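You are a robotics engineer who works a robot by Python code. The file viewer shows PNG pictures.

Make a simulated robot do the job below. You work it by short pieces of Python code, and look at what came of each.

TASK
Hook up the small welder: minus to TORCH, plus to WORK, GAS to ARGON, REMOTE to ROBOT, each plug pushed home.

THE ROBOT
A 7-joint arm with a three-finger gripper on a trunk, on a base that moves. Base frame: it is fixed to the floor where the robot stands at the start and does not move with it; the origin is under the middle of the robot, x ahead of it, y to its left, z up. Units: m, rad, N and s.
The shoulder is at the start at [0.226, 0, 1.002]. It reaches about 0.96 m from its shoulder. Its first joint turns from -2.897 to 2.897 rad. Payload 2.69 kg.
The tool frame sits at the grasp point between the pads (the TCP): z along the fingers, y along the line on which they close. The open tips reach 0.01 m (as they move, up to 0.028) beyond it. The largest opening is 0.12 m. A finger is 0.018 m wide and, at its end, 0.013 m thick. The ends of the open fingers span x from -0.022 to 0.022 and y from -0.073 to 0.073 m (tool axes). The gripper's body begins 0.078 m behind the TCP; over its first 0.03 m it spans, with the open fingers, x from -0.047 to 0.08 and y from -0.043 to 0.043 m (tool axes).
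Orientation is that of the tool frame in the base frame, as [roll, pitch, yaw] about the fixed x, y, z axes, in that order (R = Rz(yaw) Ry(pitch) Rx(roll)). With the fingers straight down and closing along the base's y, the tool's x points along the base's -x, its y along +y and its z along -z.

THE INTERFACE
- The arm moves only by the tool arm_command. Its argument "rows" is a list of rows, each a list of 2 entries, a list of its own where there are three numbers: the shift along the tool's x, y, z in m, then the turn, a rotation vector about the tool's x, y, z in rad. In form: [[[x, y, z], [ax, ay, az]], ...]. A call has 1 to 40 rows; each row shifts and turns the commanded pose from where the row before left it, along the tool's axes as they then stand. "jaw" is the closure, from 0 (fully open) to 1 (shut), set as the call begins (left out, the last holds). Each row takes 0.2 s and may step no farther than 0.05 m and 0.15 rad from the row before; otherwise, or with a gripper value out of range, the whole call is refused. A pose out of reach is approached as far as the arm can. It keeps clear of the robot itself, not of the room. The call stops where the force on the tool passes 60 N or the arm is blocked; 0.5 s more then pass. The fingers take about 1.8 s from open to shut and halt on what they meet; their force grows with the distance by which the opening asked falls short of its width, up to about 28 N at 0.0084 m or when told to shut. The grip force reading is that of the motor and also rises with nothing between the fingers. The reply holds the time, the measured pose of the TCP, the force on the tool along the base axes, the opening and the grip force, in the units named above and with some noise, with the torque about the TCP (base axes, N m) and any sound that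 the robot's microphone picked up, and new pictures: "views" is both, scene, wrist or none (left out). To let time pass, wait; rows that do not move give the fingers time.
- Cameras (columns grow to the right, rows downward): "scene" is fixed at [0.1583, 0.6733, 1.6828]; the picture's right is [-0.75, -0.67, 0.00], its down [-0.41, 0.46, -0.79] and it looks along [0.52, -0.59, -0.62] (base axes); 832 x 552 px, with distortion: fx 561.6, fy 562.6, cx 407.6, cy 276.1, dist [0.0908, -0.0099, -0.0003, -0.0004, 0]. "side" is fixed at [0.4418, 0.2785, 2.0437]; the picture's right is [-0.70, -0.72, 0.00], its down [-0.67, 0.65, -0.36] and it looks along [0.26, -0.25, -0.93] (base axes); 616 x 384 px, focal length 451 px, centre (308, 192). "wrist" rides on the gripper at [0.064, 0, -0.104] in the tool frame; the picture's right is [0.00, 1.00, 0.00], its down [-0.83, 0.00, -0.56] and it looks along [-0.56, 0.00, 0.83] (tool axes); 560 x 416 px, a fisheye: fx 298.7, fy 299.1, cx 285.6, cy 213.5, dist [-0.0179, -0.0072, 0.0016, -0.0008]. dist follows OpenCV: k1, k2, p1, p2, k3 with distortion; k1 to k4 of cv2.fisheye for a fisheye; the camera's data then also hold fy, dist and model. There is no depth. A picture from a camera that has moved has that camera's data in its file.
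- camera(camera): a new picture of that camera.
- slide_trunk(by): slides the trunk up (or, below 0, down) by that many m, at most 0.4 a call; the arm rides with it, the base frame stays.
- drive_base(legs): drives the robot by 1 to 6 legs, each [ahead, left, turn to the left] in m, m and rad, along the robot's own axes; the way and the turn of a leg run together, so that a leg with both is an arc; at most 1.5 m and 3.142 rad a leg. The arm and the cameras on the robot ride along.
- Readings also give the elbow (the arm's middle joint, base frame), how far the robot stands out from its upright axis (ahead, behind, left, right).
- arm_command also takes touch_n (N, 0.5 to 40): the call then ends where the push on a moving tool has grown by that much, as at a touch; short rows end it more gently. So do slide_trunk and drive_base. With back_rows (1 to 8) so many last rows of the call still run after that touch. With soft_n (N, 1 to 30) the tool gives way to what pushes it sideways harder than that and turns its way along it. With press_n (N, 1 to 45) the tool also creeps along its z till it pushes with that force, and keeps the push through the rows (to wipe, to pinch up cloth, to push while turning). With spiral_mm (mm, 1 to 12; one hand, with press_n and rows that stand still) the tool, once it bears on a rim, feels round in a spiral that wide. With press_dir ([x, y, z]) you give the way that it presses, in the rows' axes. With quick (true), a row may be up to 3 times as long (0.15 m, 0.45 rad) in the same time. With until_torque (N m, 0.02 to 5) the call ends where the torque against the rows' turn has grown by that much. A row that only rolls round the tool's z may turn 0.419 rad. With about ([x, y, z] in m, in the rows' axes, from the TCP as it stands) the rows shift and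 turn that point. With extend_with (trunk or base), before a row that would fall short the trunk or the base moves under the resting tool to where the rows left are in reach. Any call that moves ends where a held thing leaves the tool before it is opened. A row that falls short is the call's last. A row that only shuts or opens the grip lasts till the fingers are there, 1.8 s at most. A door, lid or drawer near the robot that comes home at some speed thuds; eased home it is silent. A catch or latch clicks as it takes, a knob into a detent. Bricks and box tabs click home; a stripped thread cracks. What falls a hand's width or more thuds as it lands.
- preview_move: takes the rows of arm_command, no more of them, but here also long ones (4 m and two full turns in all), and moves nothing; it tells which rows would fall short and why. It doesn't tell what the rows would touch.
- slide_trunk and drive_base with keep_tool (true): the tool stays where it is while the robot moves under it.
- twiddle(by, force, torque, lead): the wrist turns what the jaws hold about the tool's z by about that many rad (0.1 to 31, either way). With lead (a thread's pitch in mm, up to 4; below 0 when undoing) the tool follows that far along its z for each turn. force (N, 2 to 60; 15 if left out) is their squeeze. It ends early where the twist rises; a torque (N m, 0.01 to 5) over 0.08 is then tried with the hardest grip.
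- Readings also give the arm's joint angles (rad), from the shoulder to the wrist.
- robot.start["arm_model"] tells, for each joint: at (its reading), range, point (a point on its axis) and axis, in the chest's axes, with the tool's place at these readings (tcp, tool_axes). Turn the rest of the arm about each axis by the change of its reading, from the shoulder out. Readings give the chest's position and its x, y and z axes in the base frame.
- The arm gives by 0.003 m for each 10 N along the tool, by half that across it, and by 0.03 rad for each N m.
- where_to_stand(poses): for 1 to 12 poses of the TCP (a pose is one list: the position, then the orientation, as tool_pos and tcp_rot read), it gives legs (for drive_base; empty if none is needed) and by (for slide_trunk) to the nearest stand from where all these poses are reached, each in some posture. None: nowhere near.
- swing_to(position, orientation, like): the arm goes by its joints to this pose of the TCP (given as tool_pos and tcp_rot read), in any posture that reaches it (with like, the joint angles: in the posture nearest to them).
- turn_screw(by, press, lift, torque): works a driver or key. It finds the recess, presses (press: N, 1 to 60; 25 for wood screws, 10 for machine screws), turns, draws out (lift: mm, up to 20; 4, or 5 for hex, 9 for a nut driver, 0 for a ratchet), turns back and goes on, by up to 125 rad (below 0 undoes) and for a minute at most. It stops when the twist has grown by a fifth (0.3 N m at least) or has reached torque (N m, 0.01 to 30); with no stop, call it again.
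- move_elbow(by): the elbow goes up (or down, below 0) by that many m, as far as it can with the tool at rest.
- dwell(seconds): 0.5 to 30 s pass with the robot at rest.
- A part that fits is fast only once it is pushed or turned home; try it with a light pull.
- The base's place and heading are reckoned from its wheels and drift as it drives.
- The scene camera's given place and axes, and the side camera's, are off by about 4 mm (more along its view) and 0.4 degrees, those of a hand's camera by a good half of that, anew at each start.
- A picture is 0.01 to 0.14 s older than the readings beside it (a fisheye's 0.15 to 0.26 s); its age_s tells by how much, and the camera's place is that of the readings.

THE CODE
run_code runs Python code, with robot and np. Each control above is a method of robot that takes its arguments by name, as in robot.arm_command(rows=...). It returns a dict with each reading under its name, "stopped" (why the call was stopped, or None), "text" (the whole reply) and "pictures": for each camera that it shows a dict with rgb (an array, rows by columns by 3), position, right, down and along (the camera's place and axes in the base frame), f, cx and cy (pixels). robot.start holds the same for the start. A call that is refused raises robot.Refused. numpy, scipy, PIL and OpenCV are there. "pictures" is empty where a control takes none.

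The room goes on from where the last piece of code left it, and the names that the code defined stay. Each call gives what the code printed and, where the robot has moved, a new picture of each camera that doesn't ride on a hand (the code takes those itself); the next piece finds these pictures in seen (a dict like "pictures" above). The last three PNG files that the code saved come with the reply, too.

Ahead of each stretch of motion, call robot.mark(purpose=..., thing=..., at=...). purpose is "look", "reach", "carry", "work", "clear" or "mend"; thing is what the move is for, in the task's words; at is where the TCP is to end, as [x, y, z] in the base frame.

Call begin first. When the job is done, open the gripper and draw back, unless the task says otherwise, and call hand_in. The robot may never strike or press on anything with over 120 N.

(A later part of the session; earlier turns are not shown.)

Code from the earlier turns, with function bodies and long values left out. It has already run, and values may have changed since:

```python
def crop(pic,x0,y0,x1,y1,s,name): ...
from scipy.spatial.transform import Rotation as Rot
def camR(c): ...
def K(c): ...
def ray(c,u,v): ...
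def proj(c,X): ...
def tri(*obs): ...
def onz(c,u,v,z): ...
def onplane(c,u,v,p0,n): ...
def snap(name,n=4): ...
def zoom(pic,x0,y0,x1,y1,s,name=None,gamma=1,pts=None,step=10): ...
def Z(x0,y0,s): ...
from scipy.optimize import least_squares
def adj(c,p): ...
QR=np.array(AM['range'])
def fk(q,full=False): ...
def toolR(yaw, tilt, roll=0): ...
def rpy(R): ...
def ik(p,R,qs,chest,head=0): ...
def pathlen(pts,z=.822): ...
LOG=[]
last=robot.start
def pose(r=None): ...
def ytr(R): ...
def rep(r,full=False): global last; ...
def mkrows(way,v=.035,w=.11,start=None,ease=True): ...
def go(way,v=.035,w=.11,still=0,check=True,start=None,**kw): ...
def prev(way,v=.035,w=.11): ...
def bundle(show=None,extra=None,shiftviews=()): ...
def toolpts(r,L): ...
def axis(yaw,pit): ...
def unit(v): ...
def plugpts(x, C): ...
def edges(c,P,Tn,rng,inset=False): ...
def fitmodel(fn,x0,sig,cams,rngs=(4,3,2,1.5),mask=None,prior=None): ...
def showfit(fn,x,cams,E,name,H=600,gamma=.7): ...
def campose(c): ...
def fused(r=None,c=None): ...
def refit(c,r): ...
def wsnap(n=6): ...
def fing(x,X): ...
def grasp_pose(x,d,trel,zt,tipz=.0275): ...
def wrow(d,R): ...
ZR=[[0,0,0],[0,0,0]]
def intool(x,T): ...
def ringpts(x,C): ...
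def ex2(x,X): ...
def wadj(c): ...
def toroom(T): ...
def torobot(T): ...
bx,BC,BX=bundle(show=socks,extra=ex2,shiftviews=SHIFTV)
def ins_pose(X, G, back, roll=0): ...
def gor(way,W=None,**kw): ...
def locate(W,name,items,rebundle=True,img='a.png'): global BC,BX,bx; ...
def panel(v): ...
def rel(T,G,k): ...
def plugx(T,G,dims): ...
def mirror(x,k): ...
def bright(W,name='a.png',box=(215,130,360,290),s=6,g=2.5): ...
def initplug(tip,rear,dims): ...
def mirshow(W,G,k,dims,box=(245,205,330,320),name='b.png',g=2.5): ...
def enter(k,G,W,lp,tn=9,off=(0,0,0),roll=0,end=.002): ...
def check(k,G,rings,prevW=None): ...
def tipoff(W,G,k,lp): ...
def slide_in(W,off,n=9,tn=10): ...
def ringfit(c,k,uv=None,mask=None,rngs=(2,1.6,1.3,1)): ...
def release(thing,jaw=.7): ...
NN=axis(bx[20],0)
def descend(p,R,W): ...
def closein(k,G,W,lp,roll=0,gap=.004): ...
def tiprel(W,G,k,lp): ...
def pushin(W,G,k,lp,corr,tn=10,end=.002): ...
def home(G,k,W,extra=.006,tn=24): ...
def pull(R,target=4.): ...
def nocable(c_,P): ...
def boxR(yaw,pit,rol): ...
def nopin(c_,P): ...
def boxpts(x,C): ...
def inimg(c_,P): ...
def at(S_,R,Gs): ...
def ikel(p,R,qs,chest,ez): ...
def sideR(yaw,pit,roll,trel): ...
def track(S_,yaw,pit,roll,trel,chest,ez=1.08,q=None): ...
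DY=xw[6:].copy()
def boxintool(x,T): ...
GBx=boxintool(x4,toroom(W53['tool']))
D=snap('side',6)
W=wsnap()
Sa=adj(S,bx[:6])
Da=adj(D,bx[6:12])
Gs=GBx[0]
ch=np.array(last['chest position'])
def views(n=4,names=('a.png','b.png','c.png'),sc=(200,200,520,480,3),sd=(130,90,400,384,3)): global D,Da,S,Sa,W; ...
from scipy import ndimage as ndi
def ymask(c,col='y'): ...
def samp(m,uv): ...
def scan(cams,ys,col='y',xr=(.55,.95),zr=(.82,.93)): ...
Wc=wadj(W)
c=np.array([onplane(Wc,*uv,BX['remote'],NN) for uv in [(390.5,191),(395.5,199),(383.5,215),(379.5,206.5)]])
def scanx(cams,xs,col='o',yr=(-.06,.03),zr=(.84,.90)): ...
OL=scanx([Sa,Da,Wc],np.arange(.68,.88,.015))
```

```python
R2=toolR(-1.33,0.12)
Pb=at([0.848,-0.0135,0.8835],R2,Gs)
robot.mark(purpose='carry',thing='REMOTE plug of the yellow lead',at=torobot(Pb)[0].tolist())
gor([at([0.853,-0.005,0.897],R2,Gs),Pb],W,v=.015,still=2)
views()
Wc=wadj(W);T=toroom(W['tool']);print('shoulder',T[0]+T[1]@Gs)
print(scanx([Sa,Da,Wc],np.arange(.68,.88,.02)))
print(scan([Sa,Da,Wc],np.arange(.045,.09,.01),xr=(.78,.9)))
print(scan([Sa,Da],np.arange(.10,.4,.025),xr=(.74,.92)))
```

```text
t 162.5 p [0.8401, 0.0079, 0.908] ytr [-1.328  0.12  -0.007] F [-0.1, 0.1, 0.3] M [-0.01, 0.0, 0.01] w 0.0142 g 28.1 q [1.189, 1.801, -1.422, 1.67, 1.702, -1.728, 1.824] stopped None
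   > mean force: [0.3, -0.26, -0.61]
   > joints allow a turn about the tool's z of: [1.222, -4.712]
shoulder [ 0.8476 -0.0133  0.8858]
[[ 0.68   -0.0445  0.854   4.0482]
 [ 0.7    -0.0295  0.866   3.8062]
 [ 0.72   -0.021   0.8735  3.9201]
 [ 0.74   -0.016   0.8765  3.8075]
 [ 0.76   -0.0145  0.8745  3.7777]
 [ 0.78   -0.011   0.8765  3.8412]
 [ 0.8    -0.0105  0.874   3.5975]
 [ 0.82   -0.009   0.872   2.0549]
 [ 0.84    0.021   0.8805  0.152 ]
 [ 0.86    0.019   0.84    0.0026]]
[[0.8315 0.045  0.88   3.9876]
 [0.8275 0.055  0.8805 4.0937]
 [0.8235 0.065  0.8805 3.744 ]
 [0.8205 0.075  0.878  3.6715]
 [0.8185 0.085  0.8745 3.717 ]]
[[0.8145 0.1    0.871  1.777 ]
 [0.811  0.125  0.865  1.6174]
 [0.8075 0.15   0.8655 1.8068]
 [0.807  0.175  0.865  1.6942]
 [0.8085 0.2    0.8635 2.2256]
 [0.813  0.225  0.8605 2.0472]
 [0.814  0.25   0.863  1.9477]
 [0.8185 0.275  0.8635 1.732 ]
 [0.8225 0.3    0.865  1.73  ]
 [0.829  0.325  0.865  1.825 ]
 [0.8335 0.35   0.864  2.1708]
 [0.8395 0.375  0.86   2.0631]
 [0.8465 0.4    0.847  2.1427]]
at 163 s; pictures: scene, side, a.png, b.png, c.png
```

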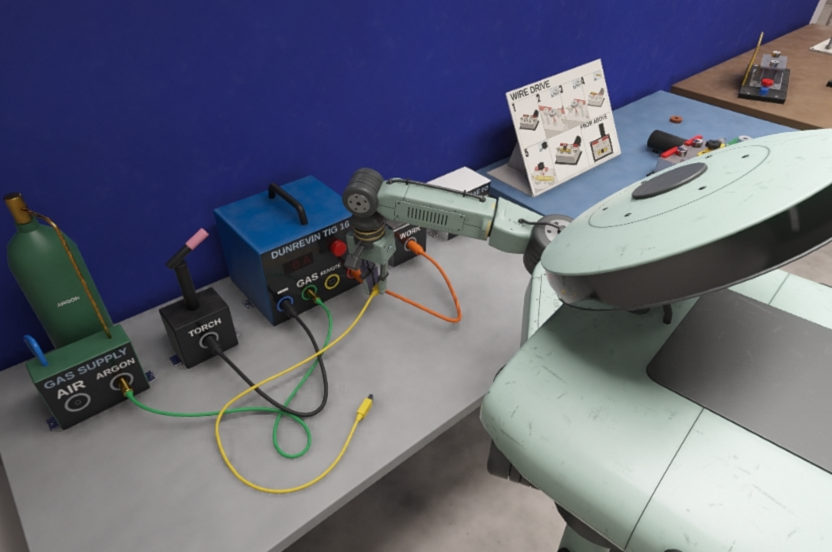

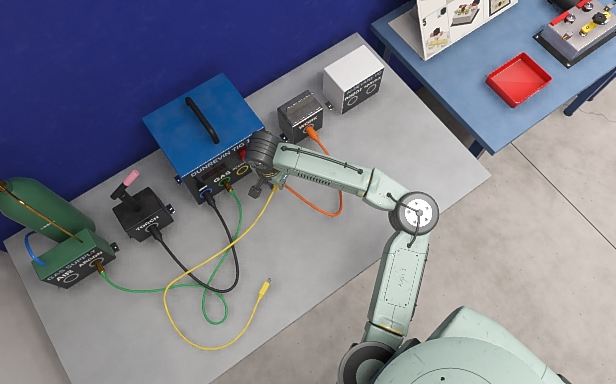

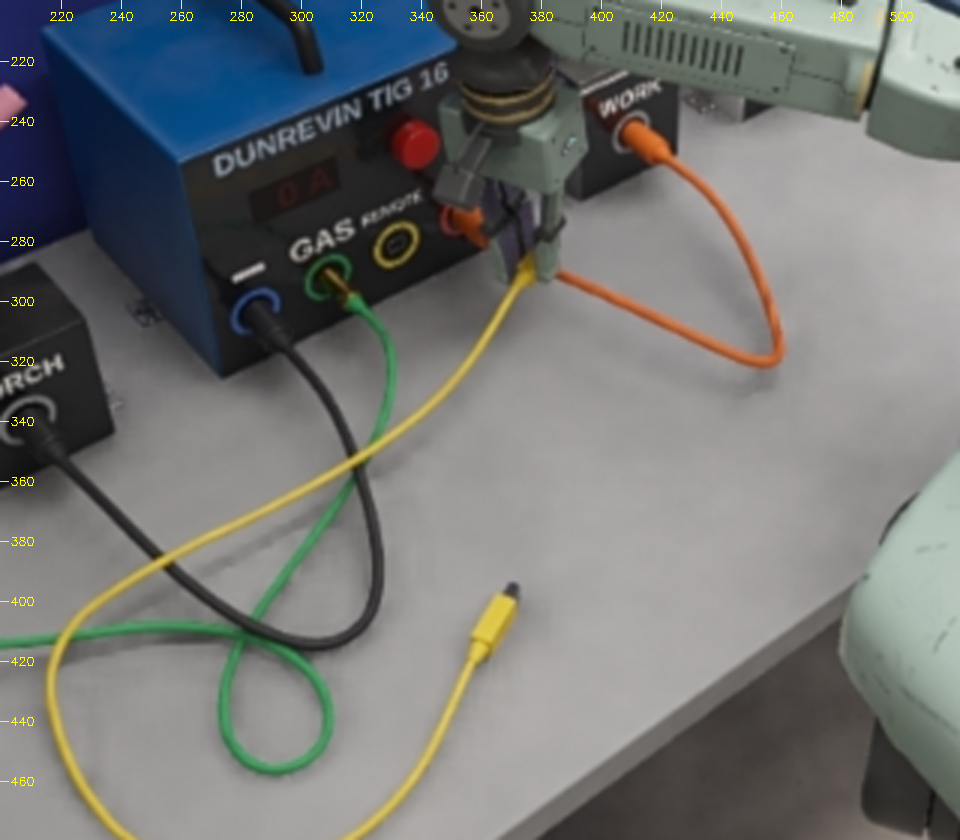

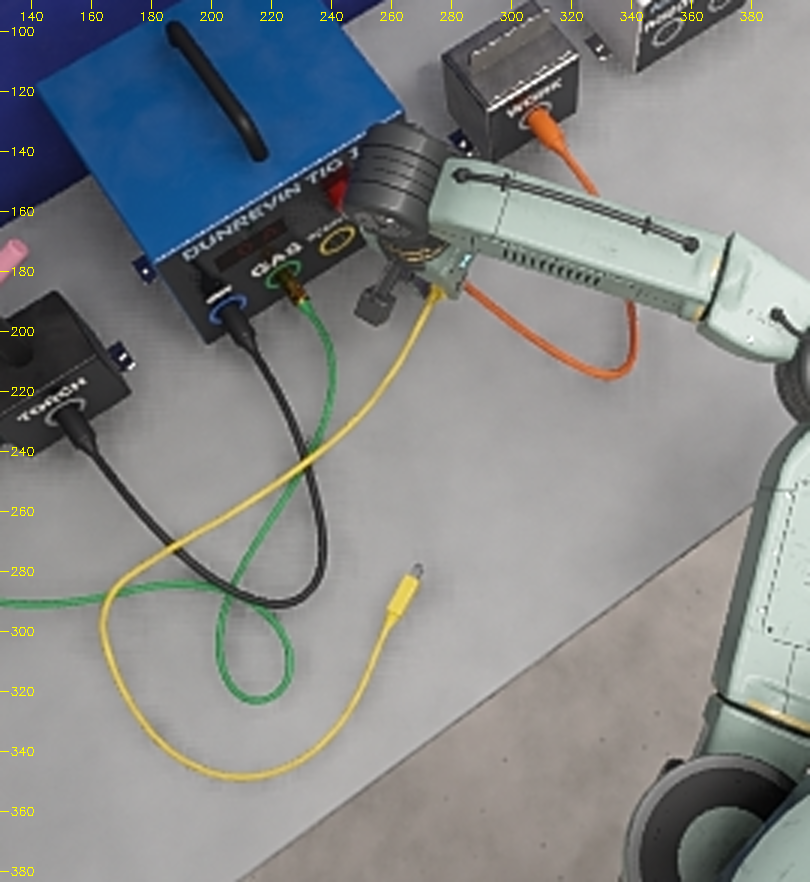

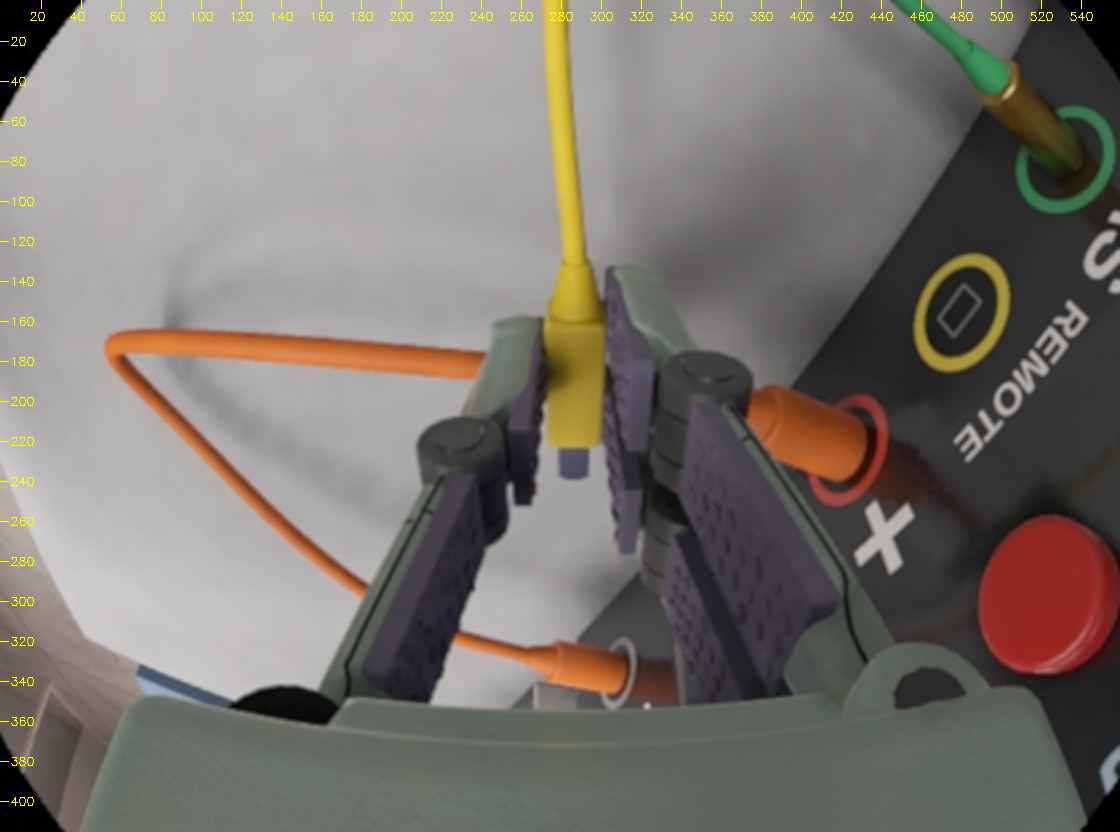

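```python
Sh=T[0]+T[1]@Gs;a_=T[1]@GBx[1][:,0]
o=onz(Wc,287,189,.872);print(o,(o-Sh)@a_)
print([(l['gripper_width']) for l in LOG][-30:])
if -.012<(o-Sh)@a_<-.004:
    rep(robot.arm_command(rows=[wrow([0,0,-.002],T[1])]*2))
    robot.mark(purpose='reach',thing='REMOTE plug of the yellow lead, by its other two faces',at=[0.826,0.018,0.882])
    rep(robot.arm_command(rows=[ZR]*3,jaw=.72))
    views(sc=(300,220,480,370,5),sd=(220,130,360,260,6))
```

```text
[ 0.8464 -0.0072  0.872 ] -0.006840604404121968
[0.0216, 0.0216, 0.0216, 0.0216, 0.0216, 0.0317, 0.0317, 0.0257, 0.0257, 0.0158, 0.0158, 0.0158, 0.0158, 0.0158, 0.0158, 0.0266, 0.0266, 0.0266, 0.0159, 0.0159, 0.0159, 0.0159, 0.0159, 0.0159, 0.0259, 0.0259, 0.022, 0.0142, 0.0142, 0.0142]
t 163.4 p [0.8386, 0.0091, 0.9044] ytr [-1.329  0.12  -0.005] F [-0.3, -0.3, 0.8] M [0.0, 0.02, 0.02] w 0.0142 g 28.1 q [1.194, 1.794, -1.426, 1.679, 1.695, -1.723, 1.827] stopped None
   > joints allow a turn about the tool's z of: [1.222, -4.712]
t 164.5 p [0.8389, 0.009, 0.9045] ytr [-1.328  0.118 -0.003] F [-0.4, -0.8, -0.4] M [0.01, 0.01, -0.01] w 0.0334 g 0.0 q [1.192, 1.794, -1.424, 1.677, 1.695, -1.724, 1.827] stopped None
   > mean force: [-0.1, 0.02, -0.04]
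   > joints allow a turn about the tool's z of: [1.222, -4.712]
at 165 s; pictures: scene, side, a.png, b.png, c.png
```

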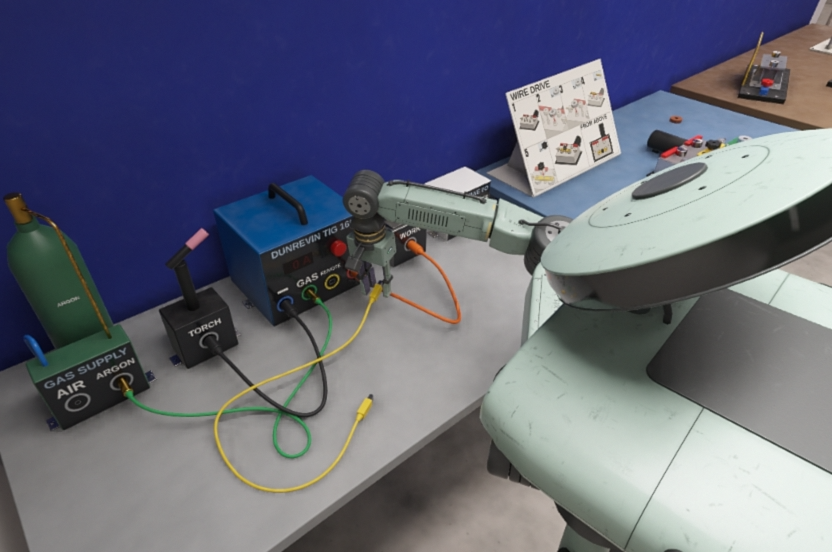

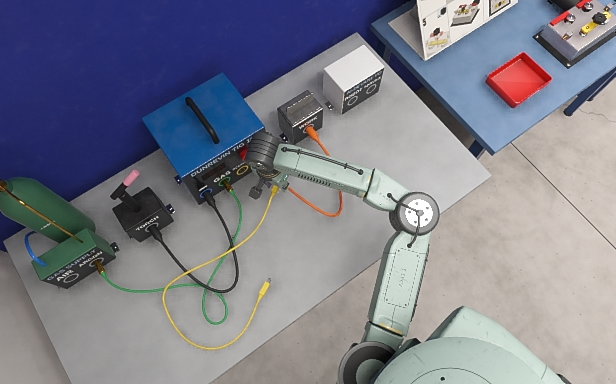

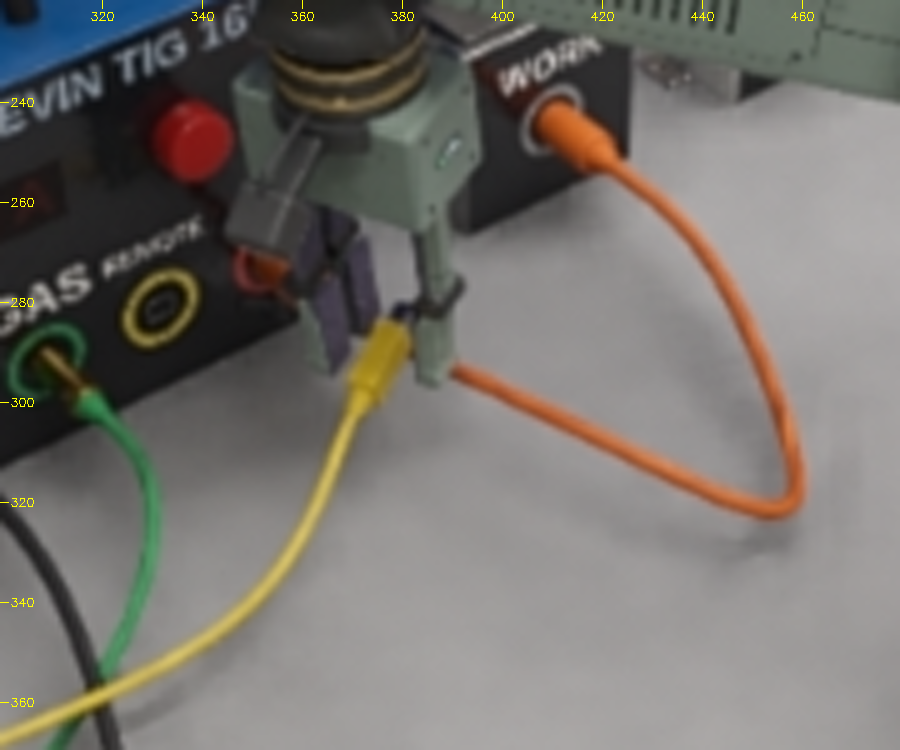

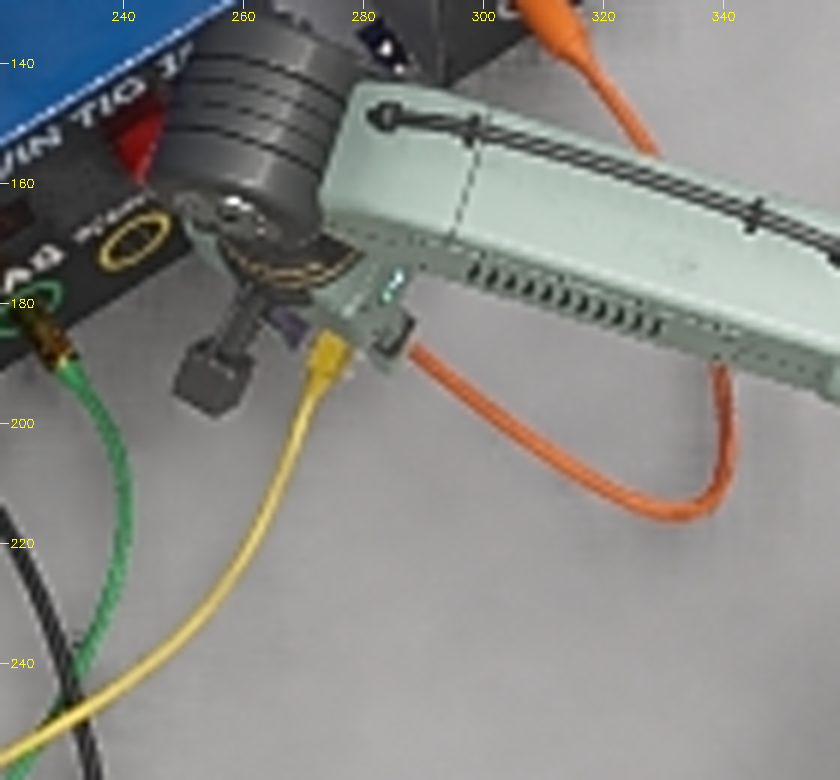

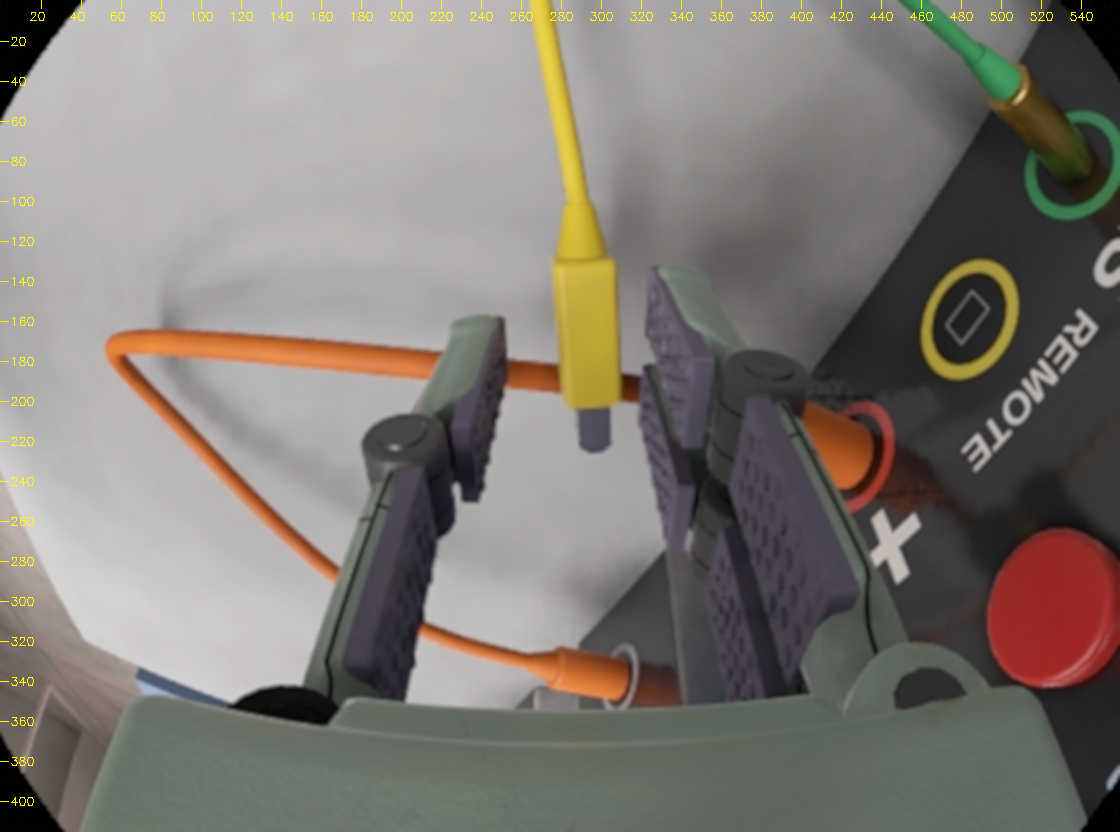

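```python
W=wsnap(6);Wc=wadj(W);S=snap('scene',6);Sa=adj(S,bx[:6])
x0=np.r_[0.849,-0.004,0.880,-1.27,.2,.05,DY]
sig=[.004]*3+[.1,.15,.2]+[.0001]*6
x,sd,E,rms=fitmodel(boxpts,x0,sig,[Wc,Sa],(6,4,3,2,1.5));print(x,sd,rms)
showfit(boxpts,x,[Wc,Sa],E,'a.png');XB=x
o=onz(Wc,295,191,.8715);print(o,(o-x[:3])@axis(x[3],x[4]))
```

```text
[ 0.8483 -0.0012  0.8813 -1.2385  0.3367 -0.0116  0.0136  0.0138  0.0348  0.0078  0.0116  0.0123] [0.0001 0.0003 0.0004 0.0034 0.0192 0.0178 0.0001 0.0001 0.0001 0.0001 0.0001 0.0002] 0.5610186037820724
[ 0.8489 -0.0037  0.8715] -0.0008178281398678323
at 165 s; pictures: a.png
```

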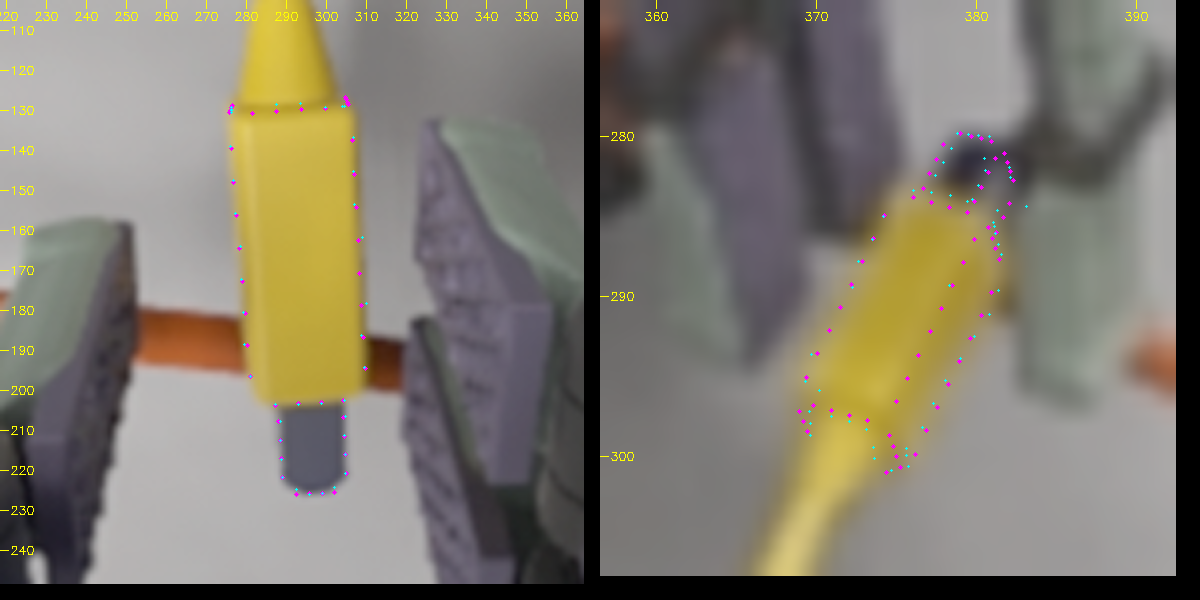

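```python
def boxd(P,lo,hi):
    d=np.maximum(np.maximum(np.array(lo)-P,P-np.array(hi)),0);return np.linalg.norm(d,axis=1)
def handd(P,T,op):
    Q=(np.atleast_2d(P)-T[0])@T[1];h=op/2
    parts={'f1':([-.009,-h-.013,-.02],[.009,-h,.028]),'f2':([-.022,h,-.02],[.022,h+.013,.028]),'k1':([-.012,-.043,-.085],[.012,-h,-.012]),'k2':([-.024,h,-.085],[.024,.043,-.012]),
      'palm':([-.027,-.042,-.138],[.027,.042,-.085]),'block':([-.047,-.018,-.128],[0,.018,-.092]),'cam':([.045,-.017,-.13],[.085,.017,-.09])}
    return {k:round(float(boxd(Q,*v).min()),4) for k,v in parts.items()}
def plugsurf(x):
    R=boxR(*x[3:6]);return np.array([x[:3]+R@[-s,a*.0069,b*.0069] for s in np.linspace(0,.035,8) for a in(-1,1) for b in(-1,1)])
T0=toroom(W['tool']);G0=T0[1].T@(XB[:3]-T0[0]);print(G0)
GF=np.array([-.026,0,.0285])
def rollway(X,T0,GF,yaw,pit,roll,trel,n=10):
    G0=T0[1].T@(X[:3]-T0[0]);y0,t0,r0=ytr(T0[1]);way=[]
    for s in np.linspace(0,1,n+1)[1:]:
        u=min(1,s*2.5);u=u*u*(3-2*u)
        R=sideR(y0+(yaw-y0)*s,pit,roll*s,(t0-pit)+(trel-(t0-pit))*s)
        way.append(at(X[:3],R,G0+(GF-G0)*np.array([u,u,s])))
    return way
way=rollway(XB,T0,GF,-1.24,.18,1.38,.42)
OLp=np.array([[x_,np.interp(x_,OL[:,0],OL[:,1])+(0.002 if x_>.8 else 0),np.interp(x_,OL[:,0],OL[:,2])] for x_ in np.arange(.68,.88,.004)])
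q=np.array(last['joint angles'])
for t in way:
    q,er,el=ikel(*torobot(t),q,ch,1.08)
    a=handd(OLp,t,.04);b=handd(plugsurf(XB),t,.04)
    print(np.round(q,2),np.round(el,3),'wrist',np.round(t[0]-.235*t[1][:,2],3),'orange',min(a.items(),key=lambda v:v[1]),'plug',b['f1'],b['f2'])
prev([torobot(t) for t in way],w=.1)
```

```text
[-0.0116  0.0045  0.0236]
[ 1.29  1.77 -1.39  1.83  1.61 -1.61  1.87] [ 0.477 -0.125  1.08 ] wrist [0.796 0.043 1.132] orange ('f1', 0.0001) plug 0.015 0.0086
[ 1.37  1.77 -1.39  1.97  1.53 -1.48  1.92] [ 0.448 -0.135  1.08 ] wrist [0.759 0.049 1.121] orange ('f1', 0.0049) plug 0.0115 0.0094
[ 1.46  1.77 -1.4   2.1   1.43 -1.33  1.99] [ 0.419 -0.142  1.08 ] wrist [0.725 0.054 1.105] orange ('f1', 0.0101) plug 0.008 0.0103
[ 1.54  1.78 -1.43  2.21  1.3  -1.19  2.07] [ 0.391 -0.147  1.08 ] wrist [0.693 0.056 1.084] orange ('f1', 0.0131) plug 0.0063 0.011
[ 1.62  1.78 -1.48  2.31  1.12 -1.04  2.19] [ 0.364 -0.15   1.08 ] wrist [0.664 0.055 1.06 ] orange ('k1', 0.0139) plug 0.0058 0.0108
[ 1.68  1.79 -1.56  2.39  0.88 -0.91  2.36] [ 0.342 -0.15   1.08 ] wrist [0.64  0.053 1.032] orange ('k1', 0.0147) plug 0.0055 0.0107
[ 1.72  1.8  -1.66  2.44  0.57 -0.82  2.59] [ 0.328 -0.15   1.08 ] wrist [0.62  0.052 1.001] orange ('k1', 0.0159) plug 0.0055 0.0108
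[ 1.73  1.81 -1.78  2.48  0.21 -0.79  2.88] [ 0.323 -0.15   1.08 ] wrist [0.605 0.052 0.969] orange ('k1', 0.0181) plug 0.0057 0.0112
[ 1.76  1.66 -1.84  2.49 -0.06 -0.83  2.95] [ 0.311 -0.157  1.024] wrist [0.595 0.053 0.935] orange ('palm', 0.0188) plug 0.0061 0.012
[ 1.81  1.46 -1.89  2.47 -0.29 -0.82  2.95] [ 0.295 -0.152  0.95 ] wrist [0.59  0.055 0.901] orange ('block', 0.0095) plug 0.0067 0.0131
16 every row is in reach
at 165 s; pictures: scene, side
```

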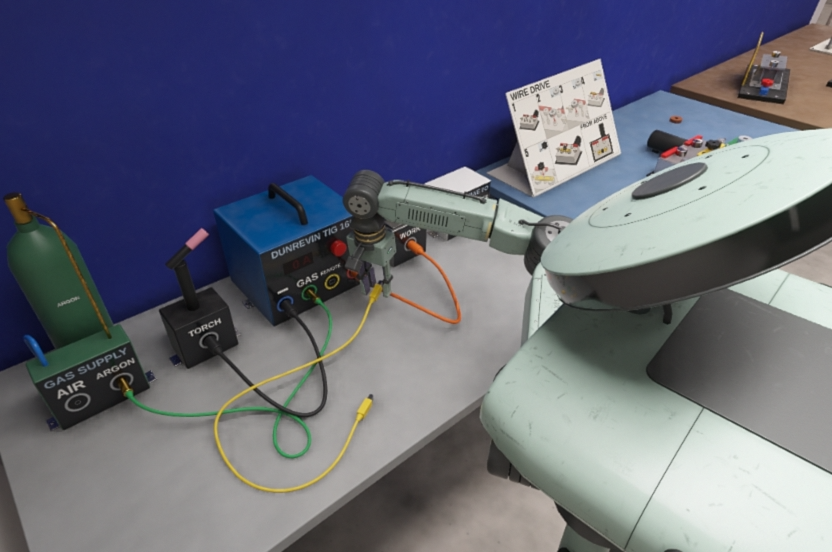

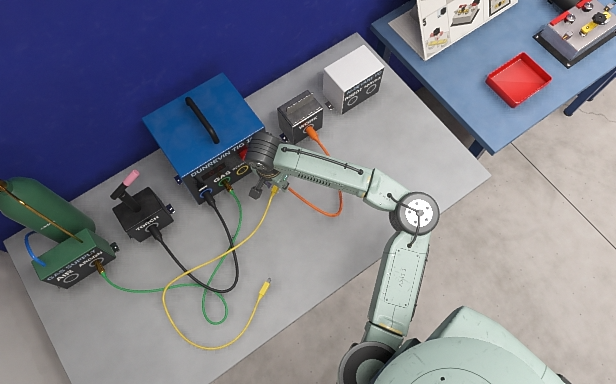

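```python
def rollway(X,T0,GF,yaw,pit,roll,trel,n=10):
    G0=T0[1].T@(X[:3]-T0[0]);y0,t0,r0=ytr(T0[1]);way=[]
    for s in np.linspace(0,1,n+1)[1:]:
        u=min(1,s*7.5)
        R=sideR(y0+(yaw-y0)*s,pit,roll*s,(t0-pit)+(trel-(t0-pit))*s)
        way.append(at(X[:3],R,G0+(GF-G0)*np.array([u,s,u])))
    return way
GF=np.array([-.026,0.0015,.0275])
way=rollway(XB,T0,GF,-1.24,.18,1.38,.42)
for t in way:
    a=handd(OLp,t,.042);b=handd(plugsurf(XB),t,.042);print(min(a.items(),key=lambda v:v[1]),'plug',b['f1'],b['f2'])
robot.mark(purpose='reach',thing='REMOTE plug of the yellow lead, by its other two faces',at=torobot(way[-1])[0].tolist())
gor(way[:8],W,w=.08,still=2,jaw=.65)
views(sc=(280,160,600,420,3),sd=(220,100,500,340,3))
print(last['elbow'],last['chest position'])
```

```text
('f1', 0.0084) plug 0.0163 0.0092
('f1', 0.0119) plug 0.0149 0.0091
('f1', 0.0121) plug 0.0124 0.0089
('f1', 0.0129) plug 0.0106 0.0088
('k1', 0.0131) plug 0.0098 0.0089
('k1', 0.0147) plug 0.0092 0.009
('k1', 0.016) plug 0.0089 0.0094
('k1', 0.018) plug 0.0088 0.0102
('palm', 0.0187) plug 0.0089 0.0111
('block', 0.0081) plug 0.0092 0.0123
t 168.2 p [0.8219, 0.0236, 0.8812] ytr [-0.918  1.062  1.07 ] F [-0.3, 0.0, 0.5] M [-0.03, 0.01, -0.02] w 0.0425 g 0.1 q [1.785, 1.25, -1.588, 2.473, 0.442, -0.986, 2.199] stopped None
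   > mean force: [0.05, 0.05, -0.24]
   > joints allow a turn about the tool's z of: [1.745, -1.745]
[0.3048, -0.1379, 0.8909] [0.246, 0.203, 1.003]
at 168 s; pictures: scene, side, a.png, b.png, c.png
```

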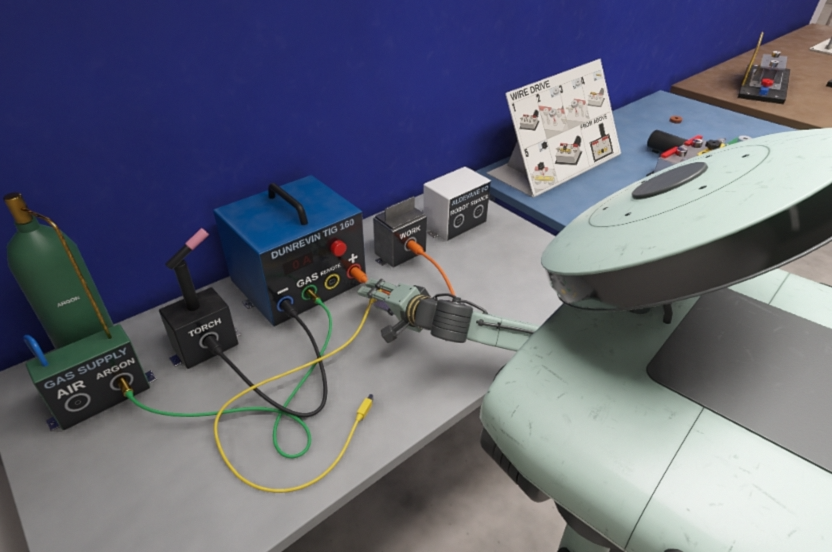

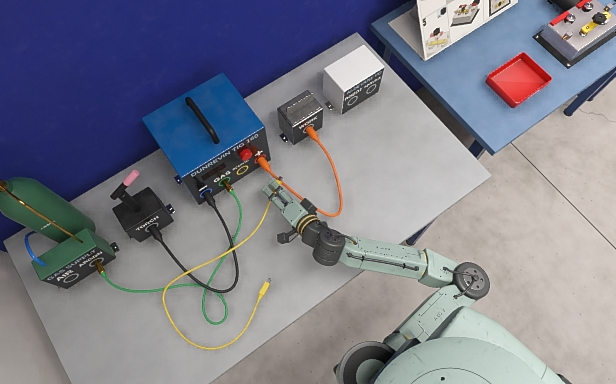

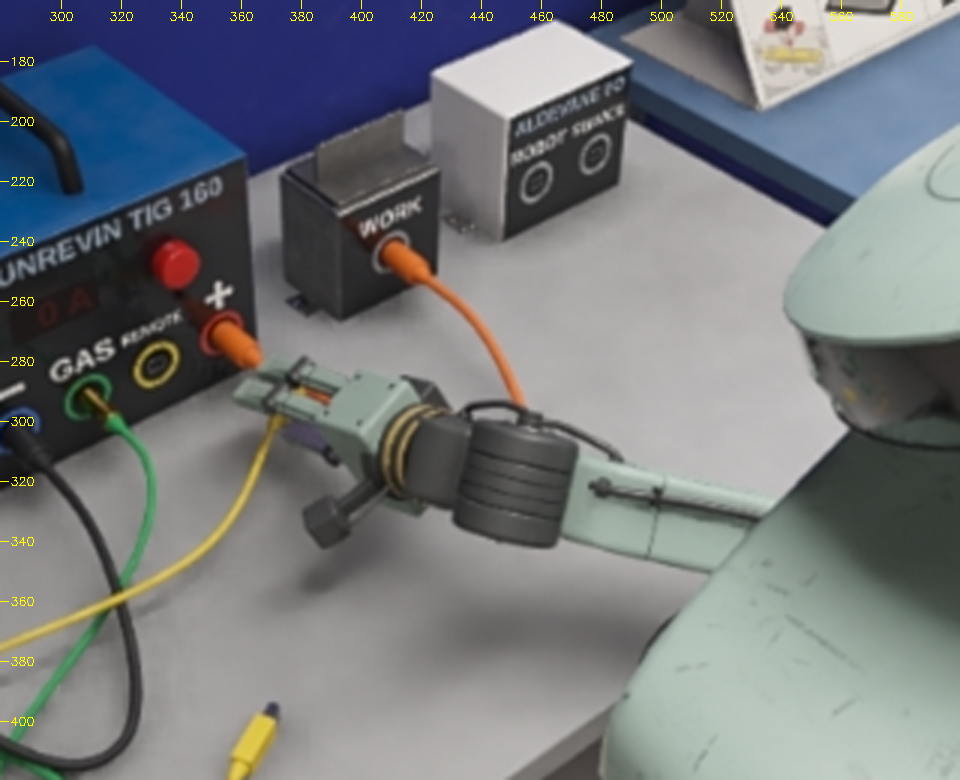

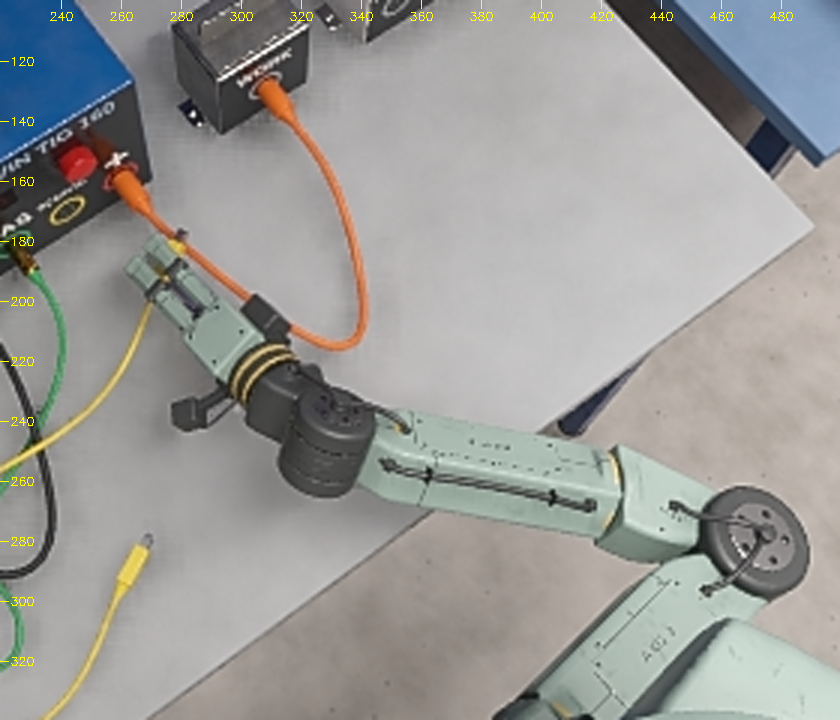

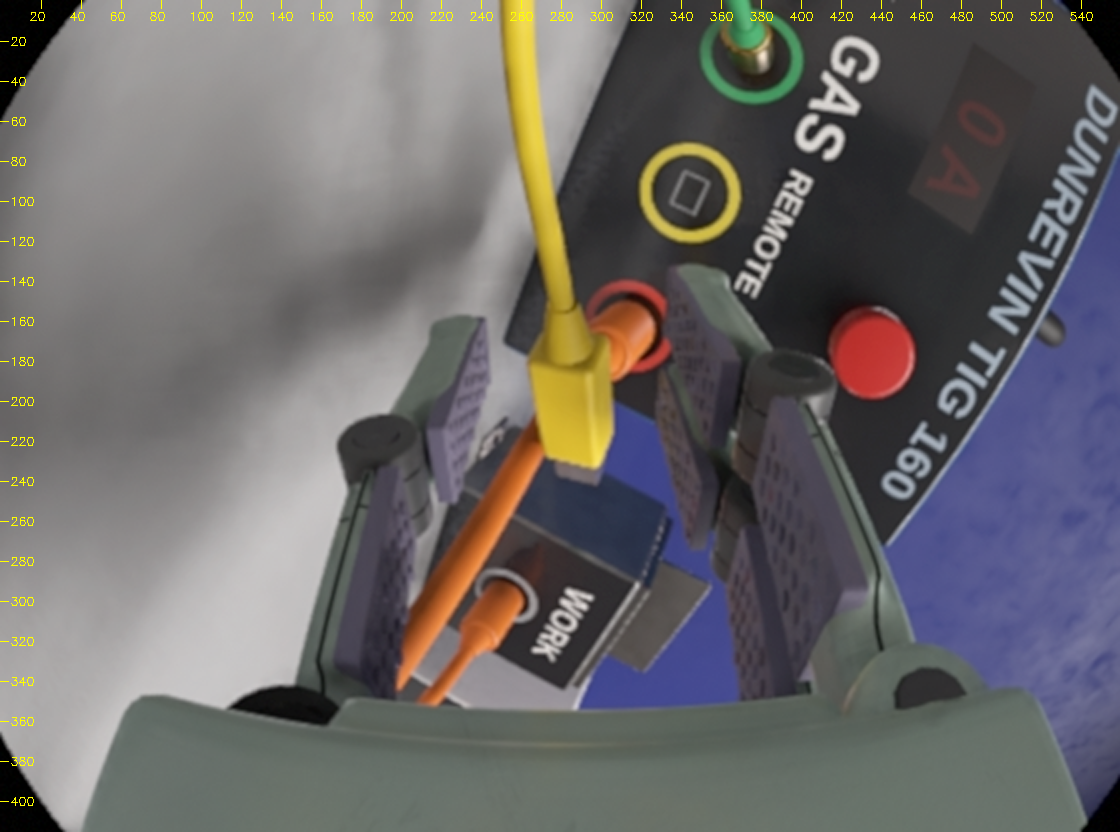

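```python
Wc1=Wc
W=wsnap(6);locate(W,'',[('remote',None),('gas',None)],False,None);Wc=W['cam']
x,sd,E,rms=fitmodel(boxpts,XB,[.002]*3+[.05,.1,.2]+[.0001]*6,[Wc],(6,4,3,2,1.5));print(x,sd,rms)
showfit(boxpts,x,[Wc],E,'a.png');XB2=x
x,sd,E,rms=fitmodel(boxpts,x,[.002]*3+[.05,.1,.2]+[.0001]*6,[Wc,Wc1],(4,3,2,1.5));print(x,sd,rms)
print(boxintool(XB2,W['room']))
def ikq7(p,R,qs,chest,q7):
    p_=np.array(p)-chest
    def f(q):
        a,b=fk(q);return np.r_[(a-p_)*10,Rot.from_matrix(b@R.T).as_rotvec()*3,(q-qs)*.002,(q[6]-q7)*.3]
    s=least_squares(f,qs);return s.x,fk(s.x,True)[2]+chest
q=np.array(last['joint angles']);print(fk(q,True)[2]+ch)
for r in(1.2,1.3,1.38):
  for q7 in(2.2,2.5):
    qq,pts=ikq7(*torobot(at(XB[:3],sideR(-1.24,.18,r,.42),GF)),q,ch,q7)
    el,wr=pts[3],pts[5];L=np.linspace(el,wr,60);ex=.504+(L[:,1]+.1)*.148
    d=np.hypot(np.maximum(ex-L[:,0],0),L[:,2]-.82).min();print(r,np.round(qq,2),np.round(el,3),np.round(wr,3),round(d,3))
```

```text
remote [ 0.0002  0.0002 -0.0001] r 0.01699 0.1 [344.305   95.8525]
gas [-0.0001  0.0001  0.0002] r 0.01703 0.17 [375.2429  27.0373]
pnp [-0.0002  0.0003 -0.0002 -0.0003  0.0004 -0.001 ] [ 0.0649  0.0463 -0.064  -0.0439]
tool by rings [0.8237 0.0262 0.881 ] [-0.9116  1.0635  1.0692] by readings [0.824  0.0263 0.881 ] [-0.913   1.0628  1.0701]
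[ 0.8431  0.0029  0.8821 -1.213   0.2562 -0.1732  0.0136  0.0141  0.0348  0.0079  0.0116  0.0123] [0.0016 0.0014 0.0002 0.0106 0.0078 0.0105 0.0001 0.0003 0.0001 0.0001 0.0001 0.0001] 0.5202127410266222
[ 0.8433  0.0028  0.882  -1.2132  0.2585 -0.1729  0.0135  0.0142  0.0349  0.0079  0.0116  0.0123] [0.0002 0.0002 0.0001 0.0049 0.004  0.008  0.0001 0.0001 0.0001 0.0001 0.0001 0.0001] 0.4611453873779847
(array([-0.0226,  0.0014,  0.0201]), array([[-0.9431,  0.3319, -0.0213],
       [ 0.0841,  0.2998,  0.9503],
       [ 0.3218,  0.8944, -0.3107]]))
[[ 0.3451  0.2028  1.1019]
 [ 0.3451  0.2028  1.0019]
 [ 0.3233  0.1026  0.9678]
 [ 0.307  -0.1383  0.8878]
 [ 0.4177 -0.0954  0.9078]
 [ 0.6049  0.0513  0.9658]
 [ 0.6696  0.0434  0.9403]]
1.2 [ 1.82  1.09 -1.65  2.49  0.22 -0.98  2.2 ] [ 0.3   -0.114  0.833] [0.598 0.063 0.938] 0.085
1.2 [ 1.79  1.34 -1.72  2.49  0.13 -0.94  2.5 ] [ 0.303 -0.145  0.913] [0.598 0.063 0.938] 0.111
1.3 [ 1.89  1.01 -1.71  2.48  0.13 -0.86  2.2 ] [ 0.283 -0.095  0.806] [0.592 0.057 0.917] 0.067
1.3 [ 1.85  1.23 -1.77  2.48  0.01 -0.84  2.5 ] [ 0.286 -0.131  0.875] [0.592 0.057 0.917] 0.086
1.38 [ 1.95  0.94 -1.76  2.47  0.06 -0.75  2.2 ] [ 0.272 -0.077  0.784] [0.589 0.053 0.899] 0.051
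1.38 [ 1.9   1.14 -1.8   2.47 -0.09 -0.76  2.5 ] [ 0.274 -0.115  0.844] [0.589 0.053 0.899] 0.066
at 168 s; pictures: a.png
```

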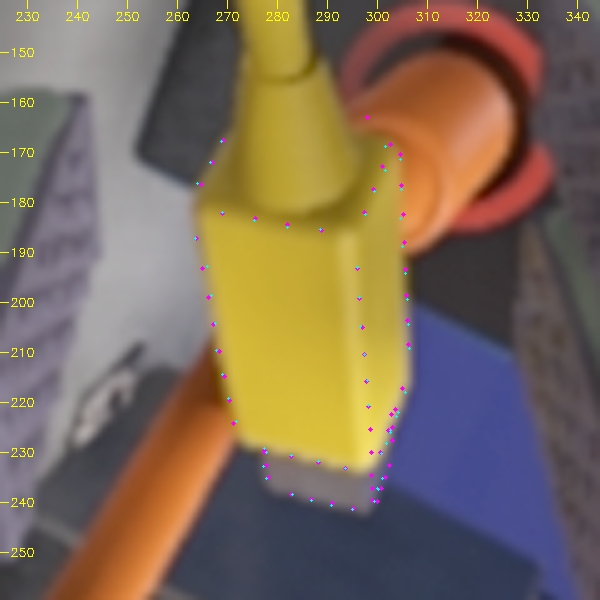

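```python
x0=np.r_[XB[:3],-1.235,.26,-.16,np.array(DY)*1.03]
x,sd,E,rms=fitmodel(boxpts,x0,[.002]*3+[.05,.1,.2]+[.0006]*6,[Wc,Wc1],(4,3,2,1.5));print(x,sd,rms)
showfit(boxpts,x,[Wc,Wc1],E,'a.png');XB3=x
print(boxintool(XB3,W['room']))
zoom(D,260,165,300,205,18,'b.png',pts=proj(Da,np.array([x[:3]+axis(x[3],x[4])*s for s in(.012,0,-.06)])))
```

```text
[ 0.8478 -0.001   0.8813 -1.2374  0.2697 -0.0726  0.0135  0.0146  0.035   0.0077  0.0123  0.0124] [0.0001 0.0001 0.0001 0.0027 0.0044 0.0072 0.0001 0.0001 0.0002 0.0001 0.0003 0.0002] 0.6567290871712103
(array([-0.0261,  0.0014,  0.0252]), array([[-0.9514,  0.3052, -0.0413],
       [ 0.0853,  0.39  ,  0.9169],
       [ 0.2959,  0.8688, -0.3971]]))
at 168 s; pictures: a.png, b.png
```

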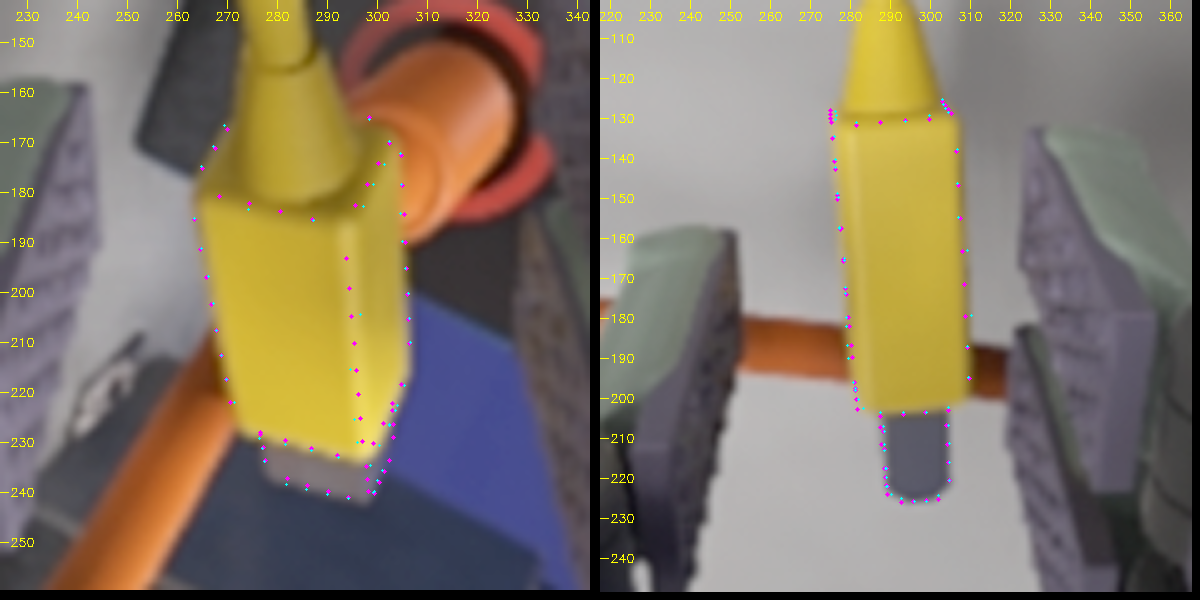

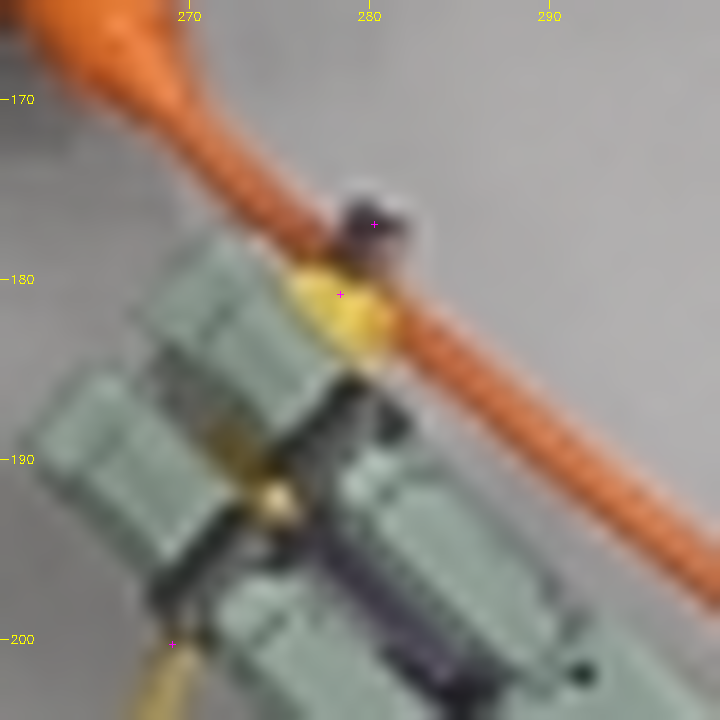

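```python
GF=np.array([-.0275,0,.026])
Tg=at(XB3[:3]+[0,0,.001],sideR(-1.24,.2,1.36,.38),GF)
print(handd(OLp,Tg,.042),handd(plugsurf(XB3),Tg,.042))
rep(robot.arm_command(rows=mkrows([Tg],w=.07,start=W['room'])+[ZR]*2))
views(sc=(280,160,600,420,3),sd=(220,100,500,340,3))
print(last['elbow']);T=toroom(W['tool']);print(boxintool(XB3,T))
```

```text
{'f1': 0.0217, 'f2': 0.0299, 'k1': 0.0227, 'k2': 0.0351, 'palm': 0.0208, 'block': 0.0097, 'cam': 0.092} {'f1': 0.0099, 'f2': 0.0146, 'k1': 0.0225, 'k2': 0.0259, 'palm': 0.0911, 'block': 0.0982, 'cam': 0.105}
t 169.8 p [0.8207, 0.0246, 0.8805] ytr [-0.499  1.443  1.283] F [0.4, 0.3, 0.7] M [-0.02, 0.0, -0.04] w 0.0425 g 0.1 q [1.939, 1.0, -1.738, 2.47, 0.124, -0.733, 2.19] stopped None
   > mean force: [-0.03, 0.05, 0.25]
   > joints allow a turn about the tool's z of: [2.967, -2.618]
[0.2694, -0.0903, 0.8038]
(array([-0.0259, -0.0023,  0.0275]), array([[-0.9309,  0.3649,  0.0149],
       [ 0.0695,  0.1368,  0.9882],
       [ 0.3586,  0.9209, -0.1527]]))
at 170 s; pictures: scene, side, a.png, b.png, c.png
```

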